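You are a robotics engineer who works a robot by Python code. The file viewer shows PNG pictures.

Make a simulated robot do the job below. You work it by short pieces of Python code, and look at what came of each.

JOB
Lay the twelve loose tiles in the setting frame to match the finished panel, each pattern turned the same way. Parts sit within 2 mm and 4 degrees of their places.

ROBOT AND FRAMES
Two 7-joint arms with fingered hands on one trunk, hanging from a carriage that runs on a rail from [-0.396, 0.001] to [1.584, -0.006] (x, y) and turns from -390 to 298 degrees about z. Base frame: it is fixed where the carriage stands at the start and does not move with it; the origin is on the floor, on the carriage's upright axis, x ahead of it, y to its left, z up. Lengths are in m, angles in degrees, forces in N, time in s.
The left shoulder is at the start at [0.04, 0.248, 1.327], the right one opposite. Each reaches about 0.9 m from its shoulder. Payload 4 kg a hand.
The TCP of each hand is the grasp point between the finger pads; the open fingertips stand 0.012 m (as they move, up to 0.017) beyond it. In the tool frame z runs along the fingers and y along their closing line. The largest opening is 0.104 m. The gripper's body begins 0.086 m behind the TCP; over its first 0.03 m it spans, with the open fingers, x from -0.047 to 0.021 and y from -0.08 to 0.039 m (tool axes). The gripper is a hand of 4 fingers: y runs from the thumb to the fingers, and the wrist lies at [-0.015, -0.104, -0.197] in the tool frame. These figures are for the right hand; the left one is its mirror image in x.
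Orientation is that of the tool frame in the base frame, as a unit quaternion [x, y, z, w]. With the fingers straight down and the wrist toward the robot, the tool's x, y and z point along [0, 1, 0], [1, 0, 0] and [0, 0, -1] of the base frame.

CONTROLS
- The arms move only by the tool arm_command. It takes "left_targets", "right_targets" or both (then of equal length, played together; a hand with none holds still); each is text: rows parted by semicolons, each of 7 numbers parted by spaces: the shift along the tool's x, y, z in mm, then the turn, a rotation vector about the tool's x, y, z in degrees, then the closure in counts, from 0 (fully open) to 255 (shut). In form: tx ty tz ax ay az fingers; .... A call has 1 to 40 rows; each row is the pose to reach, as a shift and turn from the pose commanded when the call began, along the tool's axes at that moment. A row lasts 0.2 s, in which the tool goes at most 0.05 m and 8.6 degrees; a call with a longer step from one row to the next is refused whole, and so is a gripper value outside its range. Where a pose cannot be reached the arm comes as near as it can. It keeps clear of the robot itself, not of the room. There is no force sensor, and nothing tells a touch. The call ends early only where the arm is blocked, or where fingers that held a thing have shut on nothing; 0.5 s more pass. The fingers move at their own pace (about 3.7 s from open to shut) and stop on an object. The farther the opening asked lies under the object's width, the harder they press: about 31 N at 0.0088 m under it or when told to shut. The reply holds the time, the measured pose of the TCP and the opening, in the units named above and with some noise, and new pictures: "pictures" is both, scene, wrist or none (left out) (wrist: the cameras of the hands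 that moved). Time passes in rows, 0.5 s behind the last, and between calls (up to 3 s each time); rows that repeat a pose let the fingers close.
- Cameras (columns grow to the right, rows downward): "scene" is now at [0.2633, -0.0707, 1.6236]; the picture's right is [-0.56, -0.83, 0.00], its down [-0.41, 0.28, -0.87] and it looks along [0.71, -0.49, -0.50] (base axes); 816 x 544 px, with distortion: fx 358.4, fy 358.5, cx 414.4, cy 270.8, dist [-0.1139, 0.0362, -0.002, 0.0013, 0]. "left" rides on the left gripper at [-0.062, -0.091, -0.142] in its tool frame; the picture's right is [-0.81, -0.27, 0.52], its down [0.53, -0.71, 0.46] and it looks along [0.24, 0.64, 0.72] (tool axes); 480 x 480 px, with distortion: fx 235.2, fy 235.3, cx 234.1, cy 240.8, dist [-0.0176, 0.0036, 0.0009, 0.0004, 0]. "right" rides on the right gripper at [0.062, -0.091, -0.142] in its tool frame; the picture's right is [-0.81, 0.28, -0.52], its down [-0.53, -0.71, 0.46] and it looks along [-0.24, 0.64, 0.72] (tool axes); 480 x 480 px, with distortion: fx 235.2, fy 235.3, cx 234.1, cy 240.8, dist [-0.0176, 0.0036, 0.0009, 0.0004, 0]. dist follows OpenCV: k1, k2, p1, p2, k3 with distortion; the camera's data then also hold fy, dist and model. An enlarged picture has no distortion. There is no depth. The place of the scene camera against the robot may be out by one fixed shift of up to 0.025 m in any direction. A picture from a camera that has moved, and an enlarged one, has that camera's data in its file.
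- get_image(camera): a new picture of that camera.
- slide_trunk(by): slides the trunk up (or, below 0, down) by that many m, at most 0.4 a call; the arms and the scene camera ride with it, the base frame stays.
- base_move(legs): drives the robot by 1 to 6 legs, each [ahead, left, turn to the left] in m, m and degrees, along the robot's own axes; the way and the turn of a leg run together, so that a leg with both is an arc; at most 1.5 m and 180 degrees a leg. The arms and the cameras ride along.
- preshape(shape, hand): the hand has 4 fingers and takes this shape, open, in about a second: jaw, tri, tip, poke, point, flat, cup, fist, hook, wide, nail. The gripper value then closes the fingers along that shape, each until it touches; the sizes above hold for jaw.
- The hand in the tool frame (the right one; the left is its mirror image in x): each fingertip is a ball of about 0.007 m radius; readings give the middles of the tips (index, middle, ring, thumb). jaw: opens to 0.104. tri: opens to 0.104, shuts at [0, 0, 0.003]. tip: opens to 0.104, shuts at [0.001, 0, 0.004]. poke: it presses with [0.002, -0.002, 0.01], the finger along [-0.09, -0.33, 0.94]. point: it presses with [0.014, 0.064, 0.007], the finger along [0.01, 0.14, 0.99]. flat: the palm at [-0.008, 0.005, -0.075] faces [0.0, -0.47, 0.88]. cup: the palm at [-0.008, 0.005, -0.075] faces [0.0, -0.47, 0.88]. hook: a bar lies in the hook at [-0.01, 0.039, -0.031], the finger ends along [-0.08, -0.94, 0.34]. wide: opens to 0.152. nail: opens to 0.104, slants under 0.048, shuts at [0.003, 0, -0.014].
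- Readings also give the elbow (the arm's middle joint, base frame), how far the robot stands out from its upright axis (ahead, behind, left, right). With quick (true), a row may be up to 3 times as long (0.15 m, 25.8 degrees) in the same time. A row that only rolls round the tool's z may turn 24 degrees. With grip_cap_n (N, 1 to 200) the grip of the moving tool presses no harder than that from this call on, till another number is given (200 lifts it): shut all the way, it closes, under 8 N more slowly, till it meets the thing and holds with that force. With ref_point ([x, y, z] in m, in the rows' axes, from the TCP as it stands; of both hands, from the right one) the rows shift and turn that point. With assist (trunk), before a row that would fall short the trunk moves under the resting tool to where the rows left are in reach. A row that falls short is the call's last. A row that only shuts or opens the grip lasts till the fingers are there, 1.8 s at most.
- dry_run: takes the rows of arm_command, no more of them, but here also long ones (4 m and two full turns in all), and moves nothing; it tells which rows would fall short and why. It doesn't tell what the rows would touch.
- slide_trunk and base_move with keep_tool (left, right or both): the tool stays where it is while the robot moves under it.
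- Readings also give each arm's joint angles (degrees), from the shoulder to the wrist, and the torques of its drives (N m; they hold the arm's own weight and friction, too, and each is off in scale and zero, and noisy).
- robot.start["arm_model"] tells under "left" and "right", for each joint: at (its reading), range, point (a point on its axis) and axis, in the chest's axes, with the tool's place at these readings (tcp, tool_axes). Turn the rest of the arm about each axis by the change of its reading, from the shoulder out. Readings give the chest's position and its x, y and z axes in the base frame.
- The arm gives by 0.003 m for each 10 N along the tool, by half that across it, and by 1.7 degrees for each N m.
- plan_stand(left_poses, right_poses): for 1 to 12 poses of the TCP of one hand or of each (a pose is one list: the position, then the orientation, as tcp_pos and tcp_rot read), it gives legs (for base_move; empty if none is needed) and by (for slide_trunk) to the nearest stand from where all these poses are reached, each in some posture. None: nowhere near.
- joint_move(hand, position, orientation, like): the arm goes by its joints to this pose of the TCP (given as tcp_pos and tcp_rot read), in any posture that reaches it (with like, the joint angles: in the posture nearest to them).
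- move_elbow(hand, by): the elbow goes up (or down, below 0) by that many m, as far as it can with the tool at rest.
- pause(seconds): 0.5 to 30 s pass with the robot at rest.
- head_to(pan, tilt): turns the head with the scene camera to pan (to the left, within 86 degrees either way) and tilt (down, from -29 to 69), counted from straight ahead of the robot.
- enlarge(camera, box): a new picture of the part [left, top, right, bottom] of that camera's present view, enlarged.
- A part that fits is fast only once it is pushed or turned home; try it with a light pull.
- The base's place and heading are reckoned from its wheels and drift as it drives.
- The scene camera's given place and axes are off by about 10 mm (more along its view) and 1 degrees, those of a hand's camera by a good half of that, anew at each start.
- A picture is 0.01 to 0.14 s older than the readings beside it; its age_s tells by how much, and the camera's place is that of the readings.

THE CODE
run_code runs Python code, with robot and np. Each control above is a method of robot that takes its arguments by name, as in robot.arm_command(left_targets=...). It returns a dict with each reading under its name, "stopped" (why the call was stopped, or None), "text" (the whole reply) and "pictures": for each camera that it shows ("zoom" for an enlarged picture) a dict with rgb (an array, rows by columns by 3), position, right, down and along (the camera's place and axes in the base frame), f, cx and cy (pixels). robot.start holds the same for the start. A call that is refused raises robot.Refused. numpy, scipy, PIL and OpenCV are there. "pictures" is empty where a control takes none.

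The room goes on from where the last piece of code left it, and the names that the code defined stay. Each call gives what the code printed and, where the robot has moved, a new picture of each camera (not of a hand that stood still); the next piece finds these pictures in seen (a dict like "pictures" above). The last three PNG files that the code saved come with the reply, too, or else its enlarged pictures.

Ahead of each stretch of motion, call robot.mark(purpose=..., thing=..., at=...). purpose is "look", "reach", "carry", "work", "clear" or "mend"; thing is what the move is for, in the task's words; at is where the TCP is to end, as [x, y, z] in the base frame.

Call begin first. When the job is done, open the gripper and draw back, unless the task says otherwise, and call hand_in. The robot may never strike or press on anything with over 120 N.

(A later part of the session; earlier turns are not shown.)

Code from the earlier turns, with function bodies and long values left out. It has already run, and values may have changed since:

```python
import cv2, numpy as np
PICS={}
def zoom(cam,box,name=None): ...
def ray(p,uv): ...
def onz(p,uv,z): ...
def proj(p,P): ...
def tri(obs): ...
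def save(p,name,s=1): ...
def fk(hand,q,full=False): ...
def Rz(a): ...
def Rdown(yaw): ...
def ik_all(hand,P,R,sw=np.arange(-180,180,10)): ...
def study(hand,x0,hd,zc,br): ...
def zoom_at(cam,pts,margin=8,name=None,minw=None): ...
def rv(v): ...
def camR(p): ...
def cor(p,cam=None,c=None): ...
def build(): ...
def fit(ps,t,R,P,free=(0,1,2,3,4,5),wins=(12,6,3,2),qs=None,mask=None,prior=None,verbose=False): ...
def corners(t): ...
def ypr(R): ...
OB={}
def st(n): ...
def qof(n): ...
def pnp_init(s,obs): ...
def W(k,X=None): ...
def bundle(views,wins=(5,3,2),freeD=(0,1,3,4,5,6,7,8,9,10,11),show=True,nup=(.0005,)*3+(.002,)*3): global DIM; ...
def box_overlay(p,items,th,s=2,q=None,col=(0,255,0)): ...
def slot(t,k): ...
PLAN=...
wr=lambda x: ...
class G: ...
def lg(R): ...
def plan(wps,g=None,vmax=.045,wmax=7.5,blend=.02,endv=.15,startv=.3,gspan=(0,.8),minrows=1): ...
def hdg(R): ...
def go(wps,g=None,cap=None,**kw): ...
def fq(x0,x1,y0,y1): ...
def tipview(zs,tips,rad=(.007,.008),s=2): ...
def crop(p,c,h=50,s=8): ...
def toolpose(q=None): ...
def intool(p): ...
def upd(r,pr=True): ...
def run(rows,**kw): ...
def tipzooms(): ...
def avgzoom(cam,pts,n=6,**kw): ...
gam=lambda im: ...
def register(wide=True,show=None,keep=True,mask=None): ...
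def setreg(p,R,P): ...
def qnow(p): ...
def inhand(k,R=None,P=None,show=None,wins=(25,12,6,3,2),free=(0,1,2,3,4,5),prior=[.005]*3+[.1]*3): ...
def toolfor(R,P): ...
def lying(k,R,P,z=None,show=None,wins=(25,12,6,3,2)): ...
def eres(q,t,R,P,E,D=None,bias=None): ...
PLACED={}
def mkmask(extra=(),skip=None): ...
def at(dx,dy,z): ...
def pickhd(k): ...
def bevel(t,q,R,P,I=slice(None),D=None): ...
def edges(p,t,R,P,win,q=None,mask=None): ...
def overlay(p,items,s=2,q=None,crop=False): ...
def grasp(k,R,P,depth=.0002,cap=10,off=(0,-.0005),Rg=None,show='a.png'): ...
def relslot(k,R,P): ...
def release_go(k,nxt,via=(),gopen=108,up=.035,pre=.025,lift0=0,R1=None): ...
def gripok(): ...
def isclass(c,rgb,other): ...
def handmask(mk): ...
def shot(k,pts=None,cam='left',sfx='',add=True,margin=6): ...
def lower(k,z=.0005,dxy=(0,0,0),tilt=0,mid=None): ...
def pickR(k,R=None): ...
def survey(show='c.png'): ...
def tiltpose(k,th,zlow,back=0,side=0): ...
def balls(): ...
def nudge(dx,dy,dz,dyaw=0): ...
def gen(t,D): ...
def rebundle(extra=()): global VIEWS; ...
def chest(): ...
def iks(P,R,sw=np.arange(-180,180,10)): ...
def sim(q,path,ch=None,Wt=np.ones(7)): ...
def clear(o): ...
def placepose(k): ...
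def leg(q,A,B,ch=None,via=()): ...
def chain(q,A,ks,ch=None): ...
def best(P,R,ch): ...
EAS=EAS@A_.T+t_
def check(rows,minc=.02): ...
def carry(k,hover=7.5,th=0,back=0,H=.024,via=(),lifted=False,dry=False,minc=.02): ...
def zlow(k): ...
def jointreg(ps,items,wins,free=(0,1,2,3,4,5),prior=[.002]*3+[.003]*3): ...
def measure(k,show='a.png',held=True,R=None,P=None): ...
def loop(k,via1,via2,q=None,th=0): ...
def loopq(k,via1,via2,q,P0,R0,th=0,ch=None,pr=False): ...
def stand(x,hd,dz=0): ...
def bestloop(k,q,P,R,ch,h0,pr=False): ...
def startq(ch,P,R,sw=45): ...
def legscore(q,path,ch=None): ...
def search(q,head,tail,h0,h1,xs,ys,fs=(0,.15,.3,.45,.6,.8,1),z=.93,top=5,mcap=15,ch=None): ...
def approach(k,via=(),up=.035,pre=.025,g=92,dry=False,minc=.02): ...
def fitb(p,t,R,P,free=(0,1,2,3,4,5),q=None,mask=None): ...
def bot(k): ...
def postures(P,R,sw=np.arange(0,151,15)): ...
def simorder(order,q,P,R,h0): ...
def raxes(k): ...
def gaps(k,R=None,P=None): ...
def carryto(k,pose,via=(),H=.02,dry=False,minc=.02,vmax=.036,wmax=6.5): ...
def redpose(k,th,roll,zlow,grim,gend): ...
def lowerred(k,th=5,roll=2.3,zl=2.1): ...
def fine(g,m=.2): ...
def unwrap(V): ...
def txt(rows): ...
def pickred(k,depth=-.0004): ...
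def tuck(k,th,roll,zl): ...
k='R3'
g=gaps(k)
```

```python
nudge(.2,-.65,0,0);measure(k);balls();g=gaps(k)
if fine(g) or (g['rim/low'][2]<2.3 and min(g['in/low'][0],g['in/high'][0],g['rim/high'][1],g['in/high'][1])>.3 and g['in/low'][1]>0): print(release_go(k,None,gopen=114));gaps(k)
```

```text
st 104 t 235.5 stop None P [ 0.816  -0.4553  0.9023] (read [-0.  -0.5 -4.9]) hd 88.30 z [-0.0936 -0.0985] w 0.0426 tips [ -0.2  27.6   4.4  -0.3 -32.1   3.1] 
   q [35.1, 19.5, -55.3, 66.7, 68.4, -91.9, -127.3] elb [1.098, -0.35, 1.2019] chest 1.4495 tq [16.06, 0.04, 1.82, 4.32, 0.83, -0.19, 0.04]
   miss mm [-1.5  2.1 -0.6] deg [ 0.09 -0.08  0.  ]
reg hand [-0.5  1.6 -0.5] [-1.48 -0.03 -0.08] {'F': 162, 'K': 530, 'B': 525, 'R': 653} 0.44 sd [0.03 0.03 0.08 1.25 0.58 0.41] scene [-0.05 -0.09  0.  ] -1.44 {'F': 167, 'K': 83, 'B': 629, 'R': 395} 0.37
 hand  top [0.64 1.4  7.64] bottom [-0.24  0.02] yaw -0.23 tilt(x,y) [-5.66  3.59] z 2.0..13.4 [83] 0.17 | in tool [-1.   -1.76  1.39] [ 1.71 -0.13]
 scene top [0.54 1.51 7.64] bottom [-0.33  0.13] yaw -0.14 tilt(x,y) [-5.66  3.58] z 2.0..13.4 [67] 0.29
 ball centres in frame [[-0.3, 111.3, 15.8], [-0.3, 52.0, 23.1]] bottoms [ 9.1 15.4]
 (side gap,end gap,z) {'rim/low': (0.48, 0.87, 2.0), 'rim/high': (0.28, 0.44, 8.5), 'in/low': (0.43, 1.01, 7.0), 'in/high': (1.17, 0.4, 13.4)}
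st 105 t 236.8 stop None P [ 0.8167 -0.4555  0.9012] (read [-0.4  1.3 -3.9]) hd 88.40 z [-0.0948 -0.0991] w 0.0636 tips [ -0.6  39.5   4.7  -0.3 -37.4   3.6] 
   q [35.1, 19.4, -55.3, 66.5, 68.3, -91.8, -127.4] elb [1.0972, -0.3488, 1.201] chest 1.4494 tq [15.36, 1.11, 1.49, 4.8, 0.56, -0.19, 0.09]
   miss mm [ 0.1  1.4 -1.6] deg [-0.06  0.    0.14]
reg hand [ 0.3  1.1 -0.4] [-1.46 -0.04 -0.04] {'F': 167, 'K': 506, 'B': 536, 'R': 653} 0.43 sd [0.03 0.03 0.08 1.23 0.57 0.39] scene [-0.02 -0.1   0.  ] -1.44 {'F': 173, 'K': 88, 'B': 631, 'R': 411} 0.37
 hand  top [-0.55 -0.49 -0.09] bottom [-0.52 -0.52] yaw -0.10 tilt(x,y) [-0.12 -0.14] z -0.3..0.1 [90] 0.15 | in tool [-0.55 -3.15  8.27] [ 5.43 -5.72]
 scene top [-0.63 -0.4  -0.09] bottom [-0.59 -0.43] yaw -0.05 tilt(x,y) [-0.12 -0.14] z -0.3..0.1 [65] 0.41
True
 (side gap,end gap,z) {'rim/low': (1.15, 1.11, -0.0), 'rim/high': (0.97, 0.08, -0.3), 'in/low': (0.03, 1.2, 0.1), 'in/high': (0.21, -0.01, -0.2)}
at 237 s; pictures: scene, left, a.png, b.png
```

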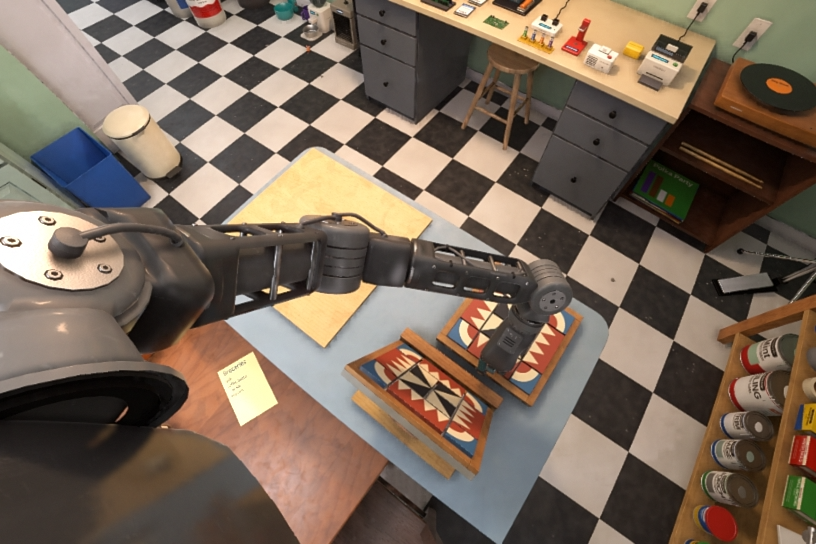

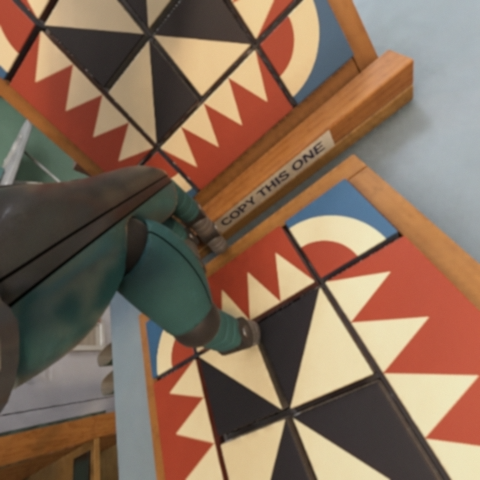

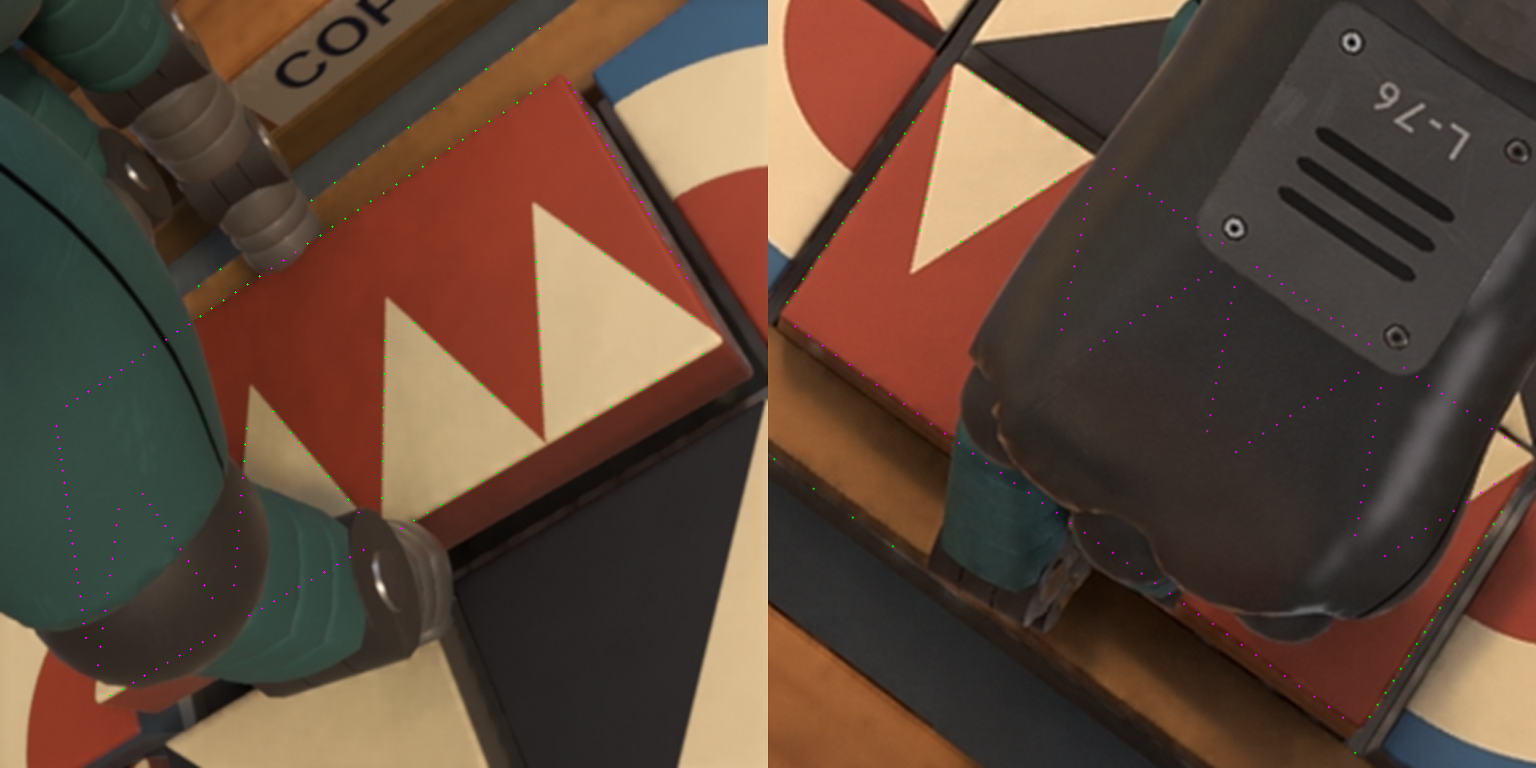

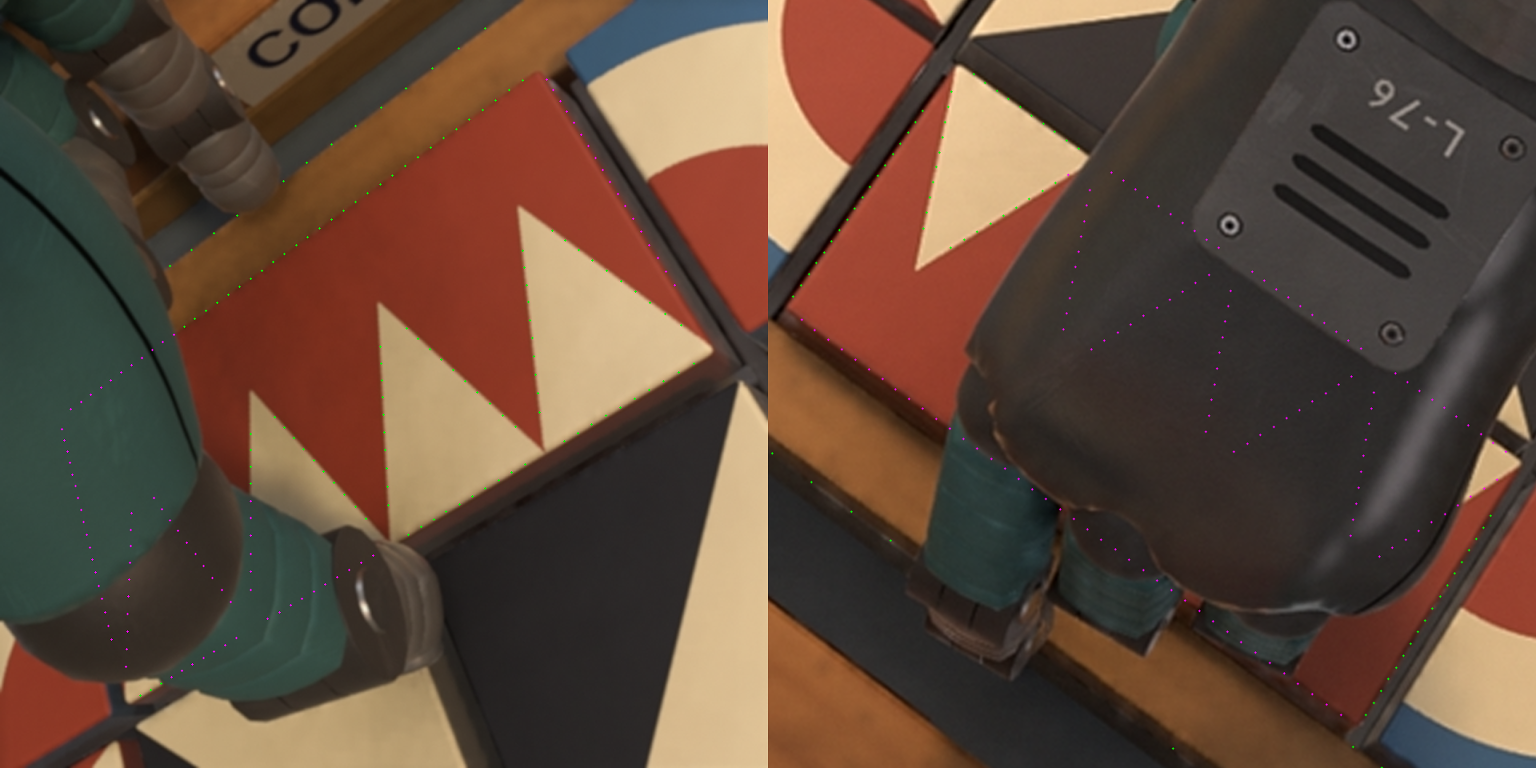

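```python
last=[(p,qnow(p)) for p in G.ps]
Pend=np.array([1.14,-.51,1.02])
rows=plan([(G.P+[0,-.003,.035],G.R),(G.P+[.06,-.04,.07],Rdown(-268)),(Pend,Rdown(-250))],g=0,gspan=(.25,1),blend=.012,startv=.2,vmax=.035)
if check(rows):
    robot.mark(purpose='clear',thing='setting frame with the twelve tiles',at=Pend.tolist());run(rows)
    survey('c.png')
```

```text
sim q [  19.   62.  -33.   85.   94. -100. -128.] margin 11 j6 max q6 -93 max q2 62 clear (0.075, 'wrist') elb [ 1.32 -0.31  1.31] rows 14
st 106 t 240.2 stop None P [ 1.1393 -0.5101  1.0204] (read [-0.1  0.5 -4.1]) hd 109.74 z [ 0.0013 -0.0033] w 0.0997 tips [  0.7  53.7   4.5  -0.5 -59.9   1.5] 
   q [17.6, 62.1, -31.0, 86.0, 92.9, -100.9, -127.4] elb [1.3219, -0.3106, 1.2962] chest 1.4495 tq [11.77, 13.13, 3.81, 2.0, 0.57, -0.54, 0.09]
   miss mm [-0.7 -0.1  0.4] deg [-0.19 -0.08 -0.26]
frame [-0.12 -0.03  0.  ] -1.48 0.46
K4 top [0.2  0.39 0.  ] bottom  yaw -0.05 [76] 0.26 | free: dz -2.5 tilt [ 0.2 -0. ]
K1 top [-0.25  0.29  0.  ] bott yaw -0.07 [96] 0.19 | free: dz 2.3 tilt [0.9 0.1]
K3 top [ 0.15 -0.58  0.  ] bott yaw -0.06 [95] 0.91 | free: dz 11.1 tilt [2.2 0.6]
K2 top [ 0.06 -0.01  0.  ] bott yaw -0.02 [80] 0.48 | free: dz 9.9 tilt [ 2.5 -0.5]
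B2 top [-0.46 -0.66  0.  ] bott yaw -0.21 [138] 0.33 | free: dz -3.8 tilt [-0.5  0.1]
B1 top [ 0.41 -0.5   0.  ] bott yaw -0.06 [138] 0.28 | free: dz -3.0 tilt [-0.3 -0.4]
B4 top [0.25 0.5  0.  ] bottom  yaw 0.01 [138] 0.25 | free: dz -3.0 tilt [-0.2 -0.2]
B3 top [ 0.06 -0.63  0.  ] bott yaw -0.05 [138] 0.14 | free: dz -1.3 tilt [-0.1 -0.2]
R4 top [-0.07  0.29  0.  ] bott yaw -0.14 [178] 0.17 | free: dz -2.5 tilt [-0.4  0.1]
R2 top [0.17 0.29 0.  ] bottom  yaw -0.17 [178] 0.35 | free: dz -3.7 tilt [-0.6 -0.5]
R1 top [-0.58 -0.24  0.  ] bott yaw -0.14 [196] 0.34 | free: dz -1.8 tilt [-0.5 -0.3]
R3 top [-0.62 -0.44  0.  ] bott yaw 0.02 [156] 0.4 | free: dz -1.7 tilt [-1.7  0.2]
at 240 s; pictures: scene, left, c.png
```

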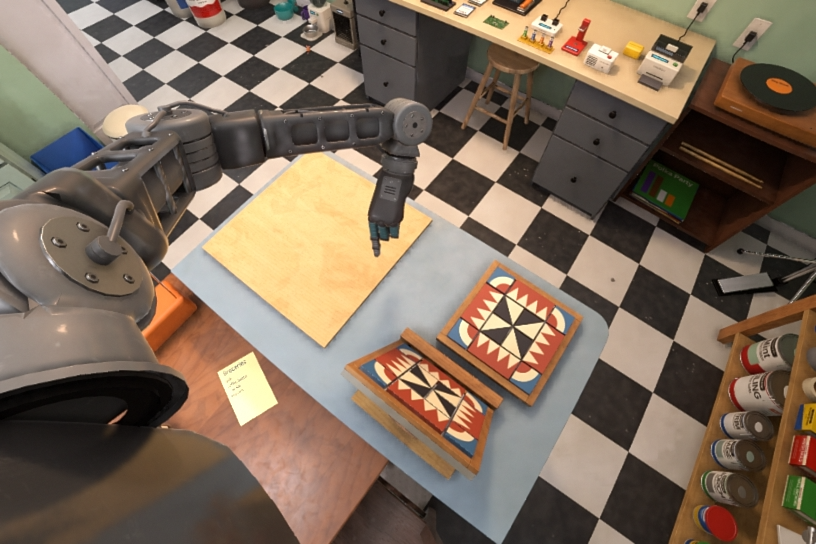

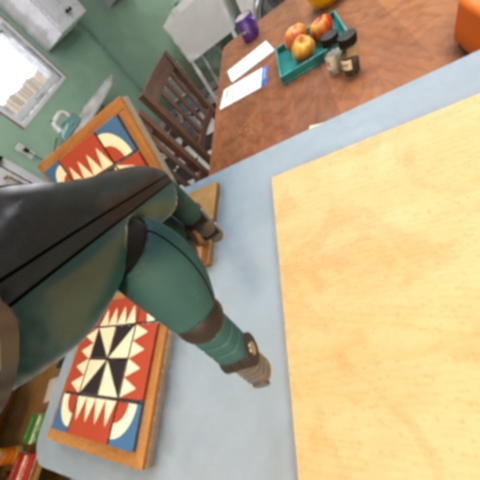

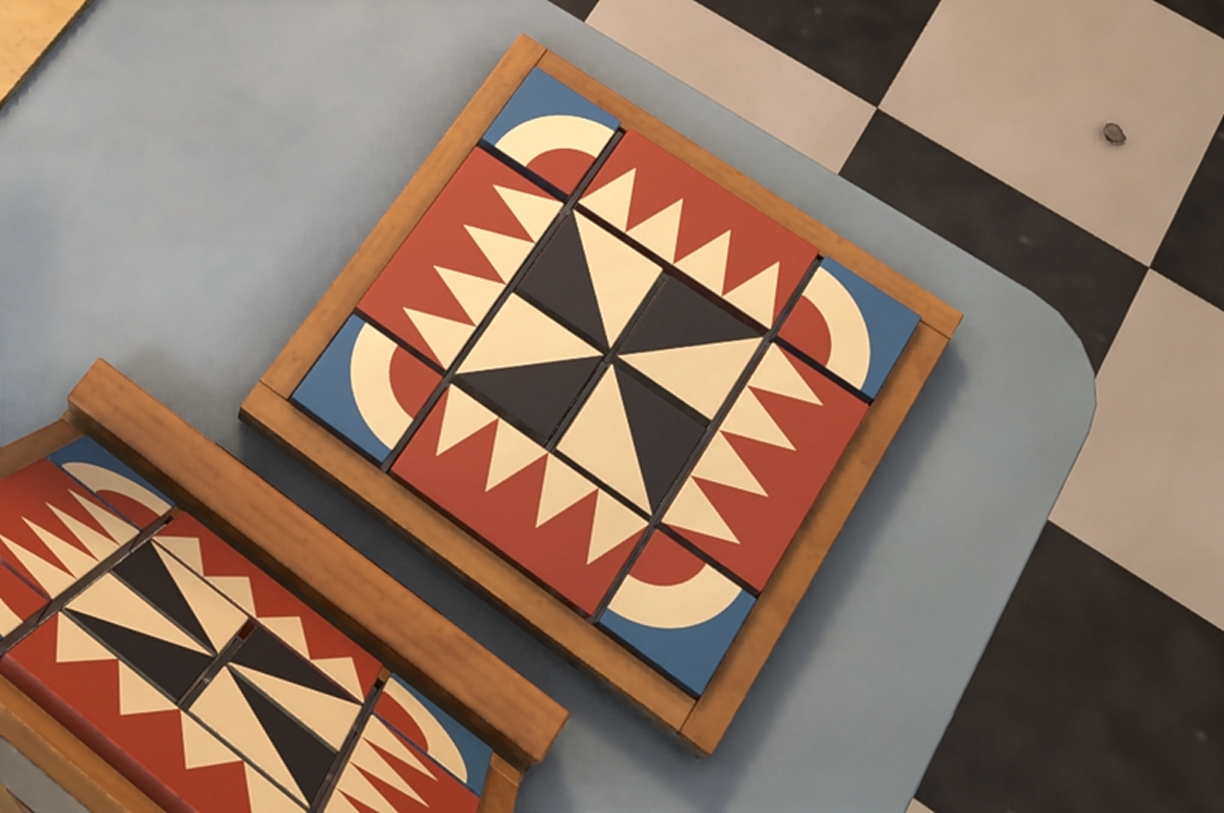

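```python
items=[('F',*OB['F'],handmask(mkmask()),.7)]+[(j[0],*PLACED[j],handmask(mkmask(skip=j)),.7) for j in PLACED]
ps=[shot('F',fq(*b),sfx='z%d'%j,add=False,margin=0) for j,b in enumerate([(-.122,0,-.122,0),(-.122,0,0,.122),(0,.122,-.122,0),(0,.122,0,.122)])]
RF,PF,iF=jointreg(ps,items,(10,6,3,2));setreg(ps[0],RF,PF);print(iF['n'],iF['rms'])
for k in PLACED:
    Rs,Ps=slot(k[0],PLAN[k][0]);s=PICS['s%d_%sv'%(G.n,k)];V=[(s,qnow(s))]+[(p,qnow(p)) for p in ps]+last
    R,P,i=fit([v[0] for v in V],k[0],*PLACED[k],wins=(4,2,1.5),qs=[v[1] for v in V],mask=mkmask(skip=k));print(k,relslot(k,R,P),i['n'],i['rms'])
def rect(R,P,n=520):
    u=np.linspace(-.125,.125,n);X,Y=np.meshgrid(u,-u);pts=np.c_[X.ravel(),Y.ravel(),0*X.ravel()]@R.T+P
    z=shot('F',pts[::97],cam='scene',sfx='r',add=False);uv=proj(qnow(z),pts).astype(np.float32).reshape(n,n,2);return cv2.remap(z['rgb'],uv[...,0],uv[...,1],cv2.INTER_LINEAR)
c=EAS.mean(0);nrm=np.linalg.svd(EAS-c)[2][2];nrm*=np.sign(nrm[2]);ex=np.cross([0,0,1],nrm);ex/=np.linalg.norm(ex)
save(np.hstack([rect(np.c_[ex,np.cross(nrm,ex),nrm],c+nrm*.012),rect(OB['F'][0],OB['F'][1]+[0,0,.014])]),'a.png',1.2)
```

```text
{'F': 71, 'K': 865, 'B': 316, 'R': 938} 0.46
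K4 top [0.2  0.49 0.21] bottom [0.27 0.53] yaw -0.02 tilt(x,y) [ 0.14 -0.29] z 0.0..0.4 [76, 96, 26, 96, 0, 50, 0, 50, 0] 0.51
K1 top [-0.2   0.34  0.09] bottom [-0.33  0.36] yaw -0.19 tilt(x,y) [0.08 0.53] z -0.2..0.4 [96, 0, 93, 0, 38, 40, 33, 37, 9] 0.22
K3 top [ 0.24 -0.51 -0.03] bottom [ 0.19 -0.51] yaw -0.03 tilt(x,y) [0.01 0.22] z -0.1..0.1 [75, 0, 116, 0, 113, 78, 4, 78, 53] 0.29
K2 top [0.04 0.09 0.32] bottom [0.12 0.07] yaw 0.04 tilt(x,y) [-0.07 -0.33] z 0.1..0.5 [80, 96, 18, 117, 0, 33, 0, 33, 0] 0.53
B2 top [-0.53 -0.67 -0.09] bottom [-0.5  -0.59] yaw -0.15 tilt(x,y) [ 0.29 -0.12] z -0.3..0.1 [138, 0, 0, 0, 0, 137, 0, 137, 138] 0.26
B1 top [ 0.43 -0.46  0.13] bottom [ 0.59 -0.43] yaw -0.01 tilt(x,y) [ 0.11 -0.62] z -0.2..0.4 [138, 0, 0, 0, 0, 40, 43, 40, 0] 0.24
B4 top [ 0.2   0.4  -0.14] bottom [0.14 0.46] yaw -0.26 tilt(x,y) [0.24 0.25] z -0.3..0.1 [137, 137, 0, 13, 0, 0, 0, 0, 0] 0.24
B3 top [ 0.06 -0.63  0.01] bottom [-0.05 -0.58] yaw -0.14 tilt(x,y) [0.2  0.43] z -0.3..0.3 [138, 67, 0, 128, 0, 0, 0, 0, 0] 0.18
R4 top [ 0.01  0.21 -0.14] bottom [-0.1   0.22] yaw -0.21 tilt(x,y) [0.05 0.45] z -0.4..0.1 [178, 22, 61, 77, 51, 135, 0, 135, 102] 0.24
R2 top [ 0.14  0.25 -0.06] bottom [0.12 0.24] yaw -0.22 tilt(x,y) [-0.03  0.11] z -0.1..0.0 [178, 96, 73, 71, 0, 110, 61, 110, 0] 0.33
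R1 top [-0.6  -0.25 -0.08] bottom [-0.6 -0.2] yaw -0.17 tilt(x,y) [0.19 0.02] z -0.2..0.0 [196, 177, 0, 163, 0, 0, 0, 0, 0] 0.26
R3 top [-0.59 -0.4  -0.01] bottom [-0.58 -0.43] yaw 0.00 tilt(x,y) [-0.13 -0.01] z -0.1..0.1 [156, 0, 87, 0, 80, 91, 62, 91, 76] 0.28
at 240 s; pictures: a.png
```

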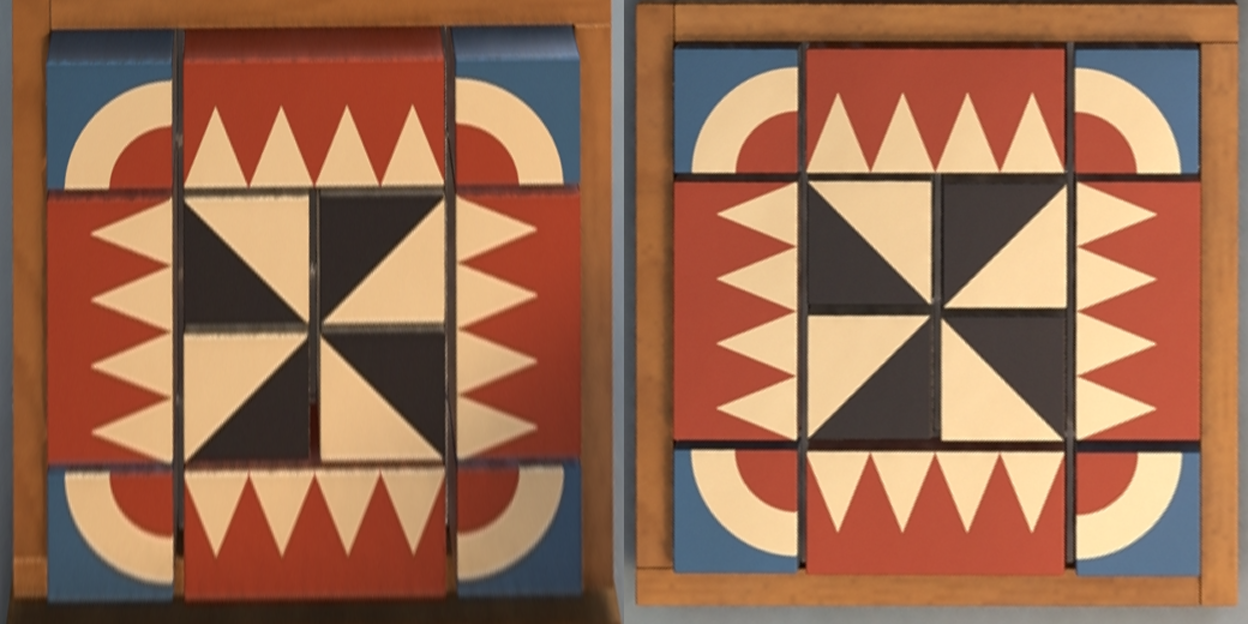

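Request:
hand_in()

```text
Handed in.
```

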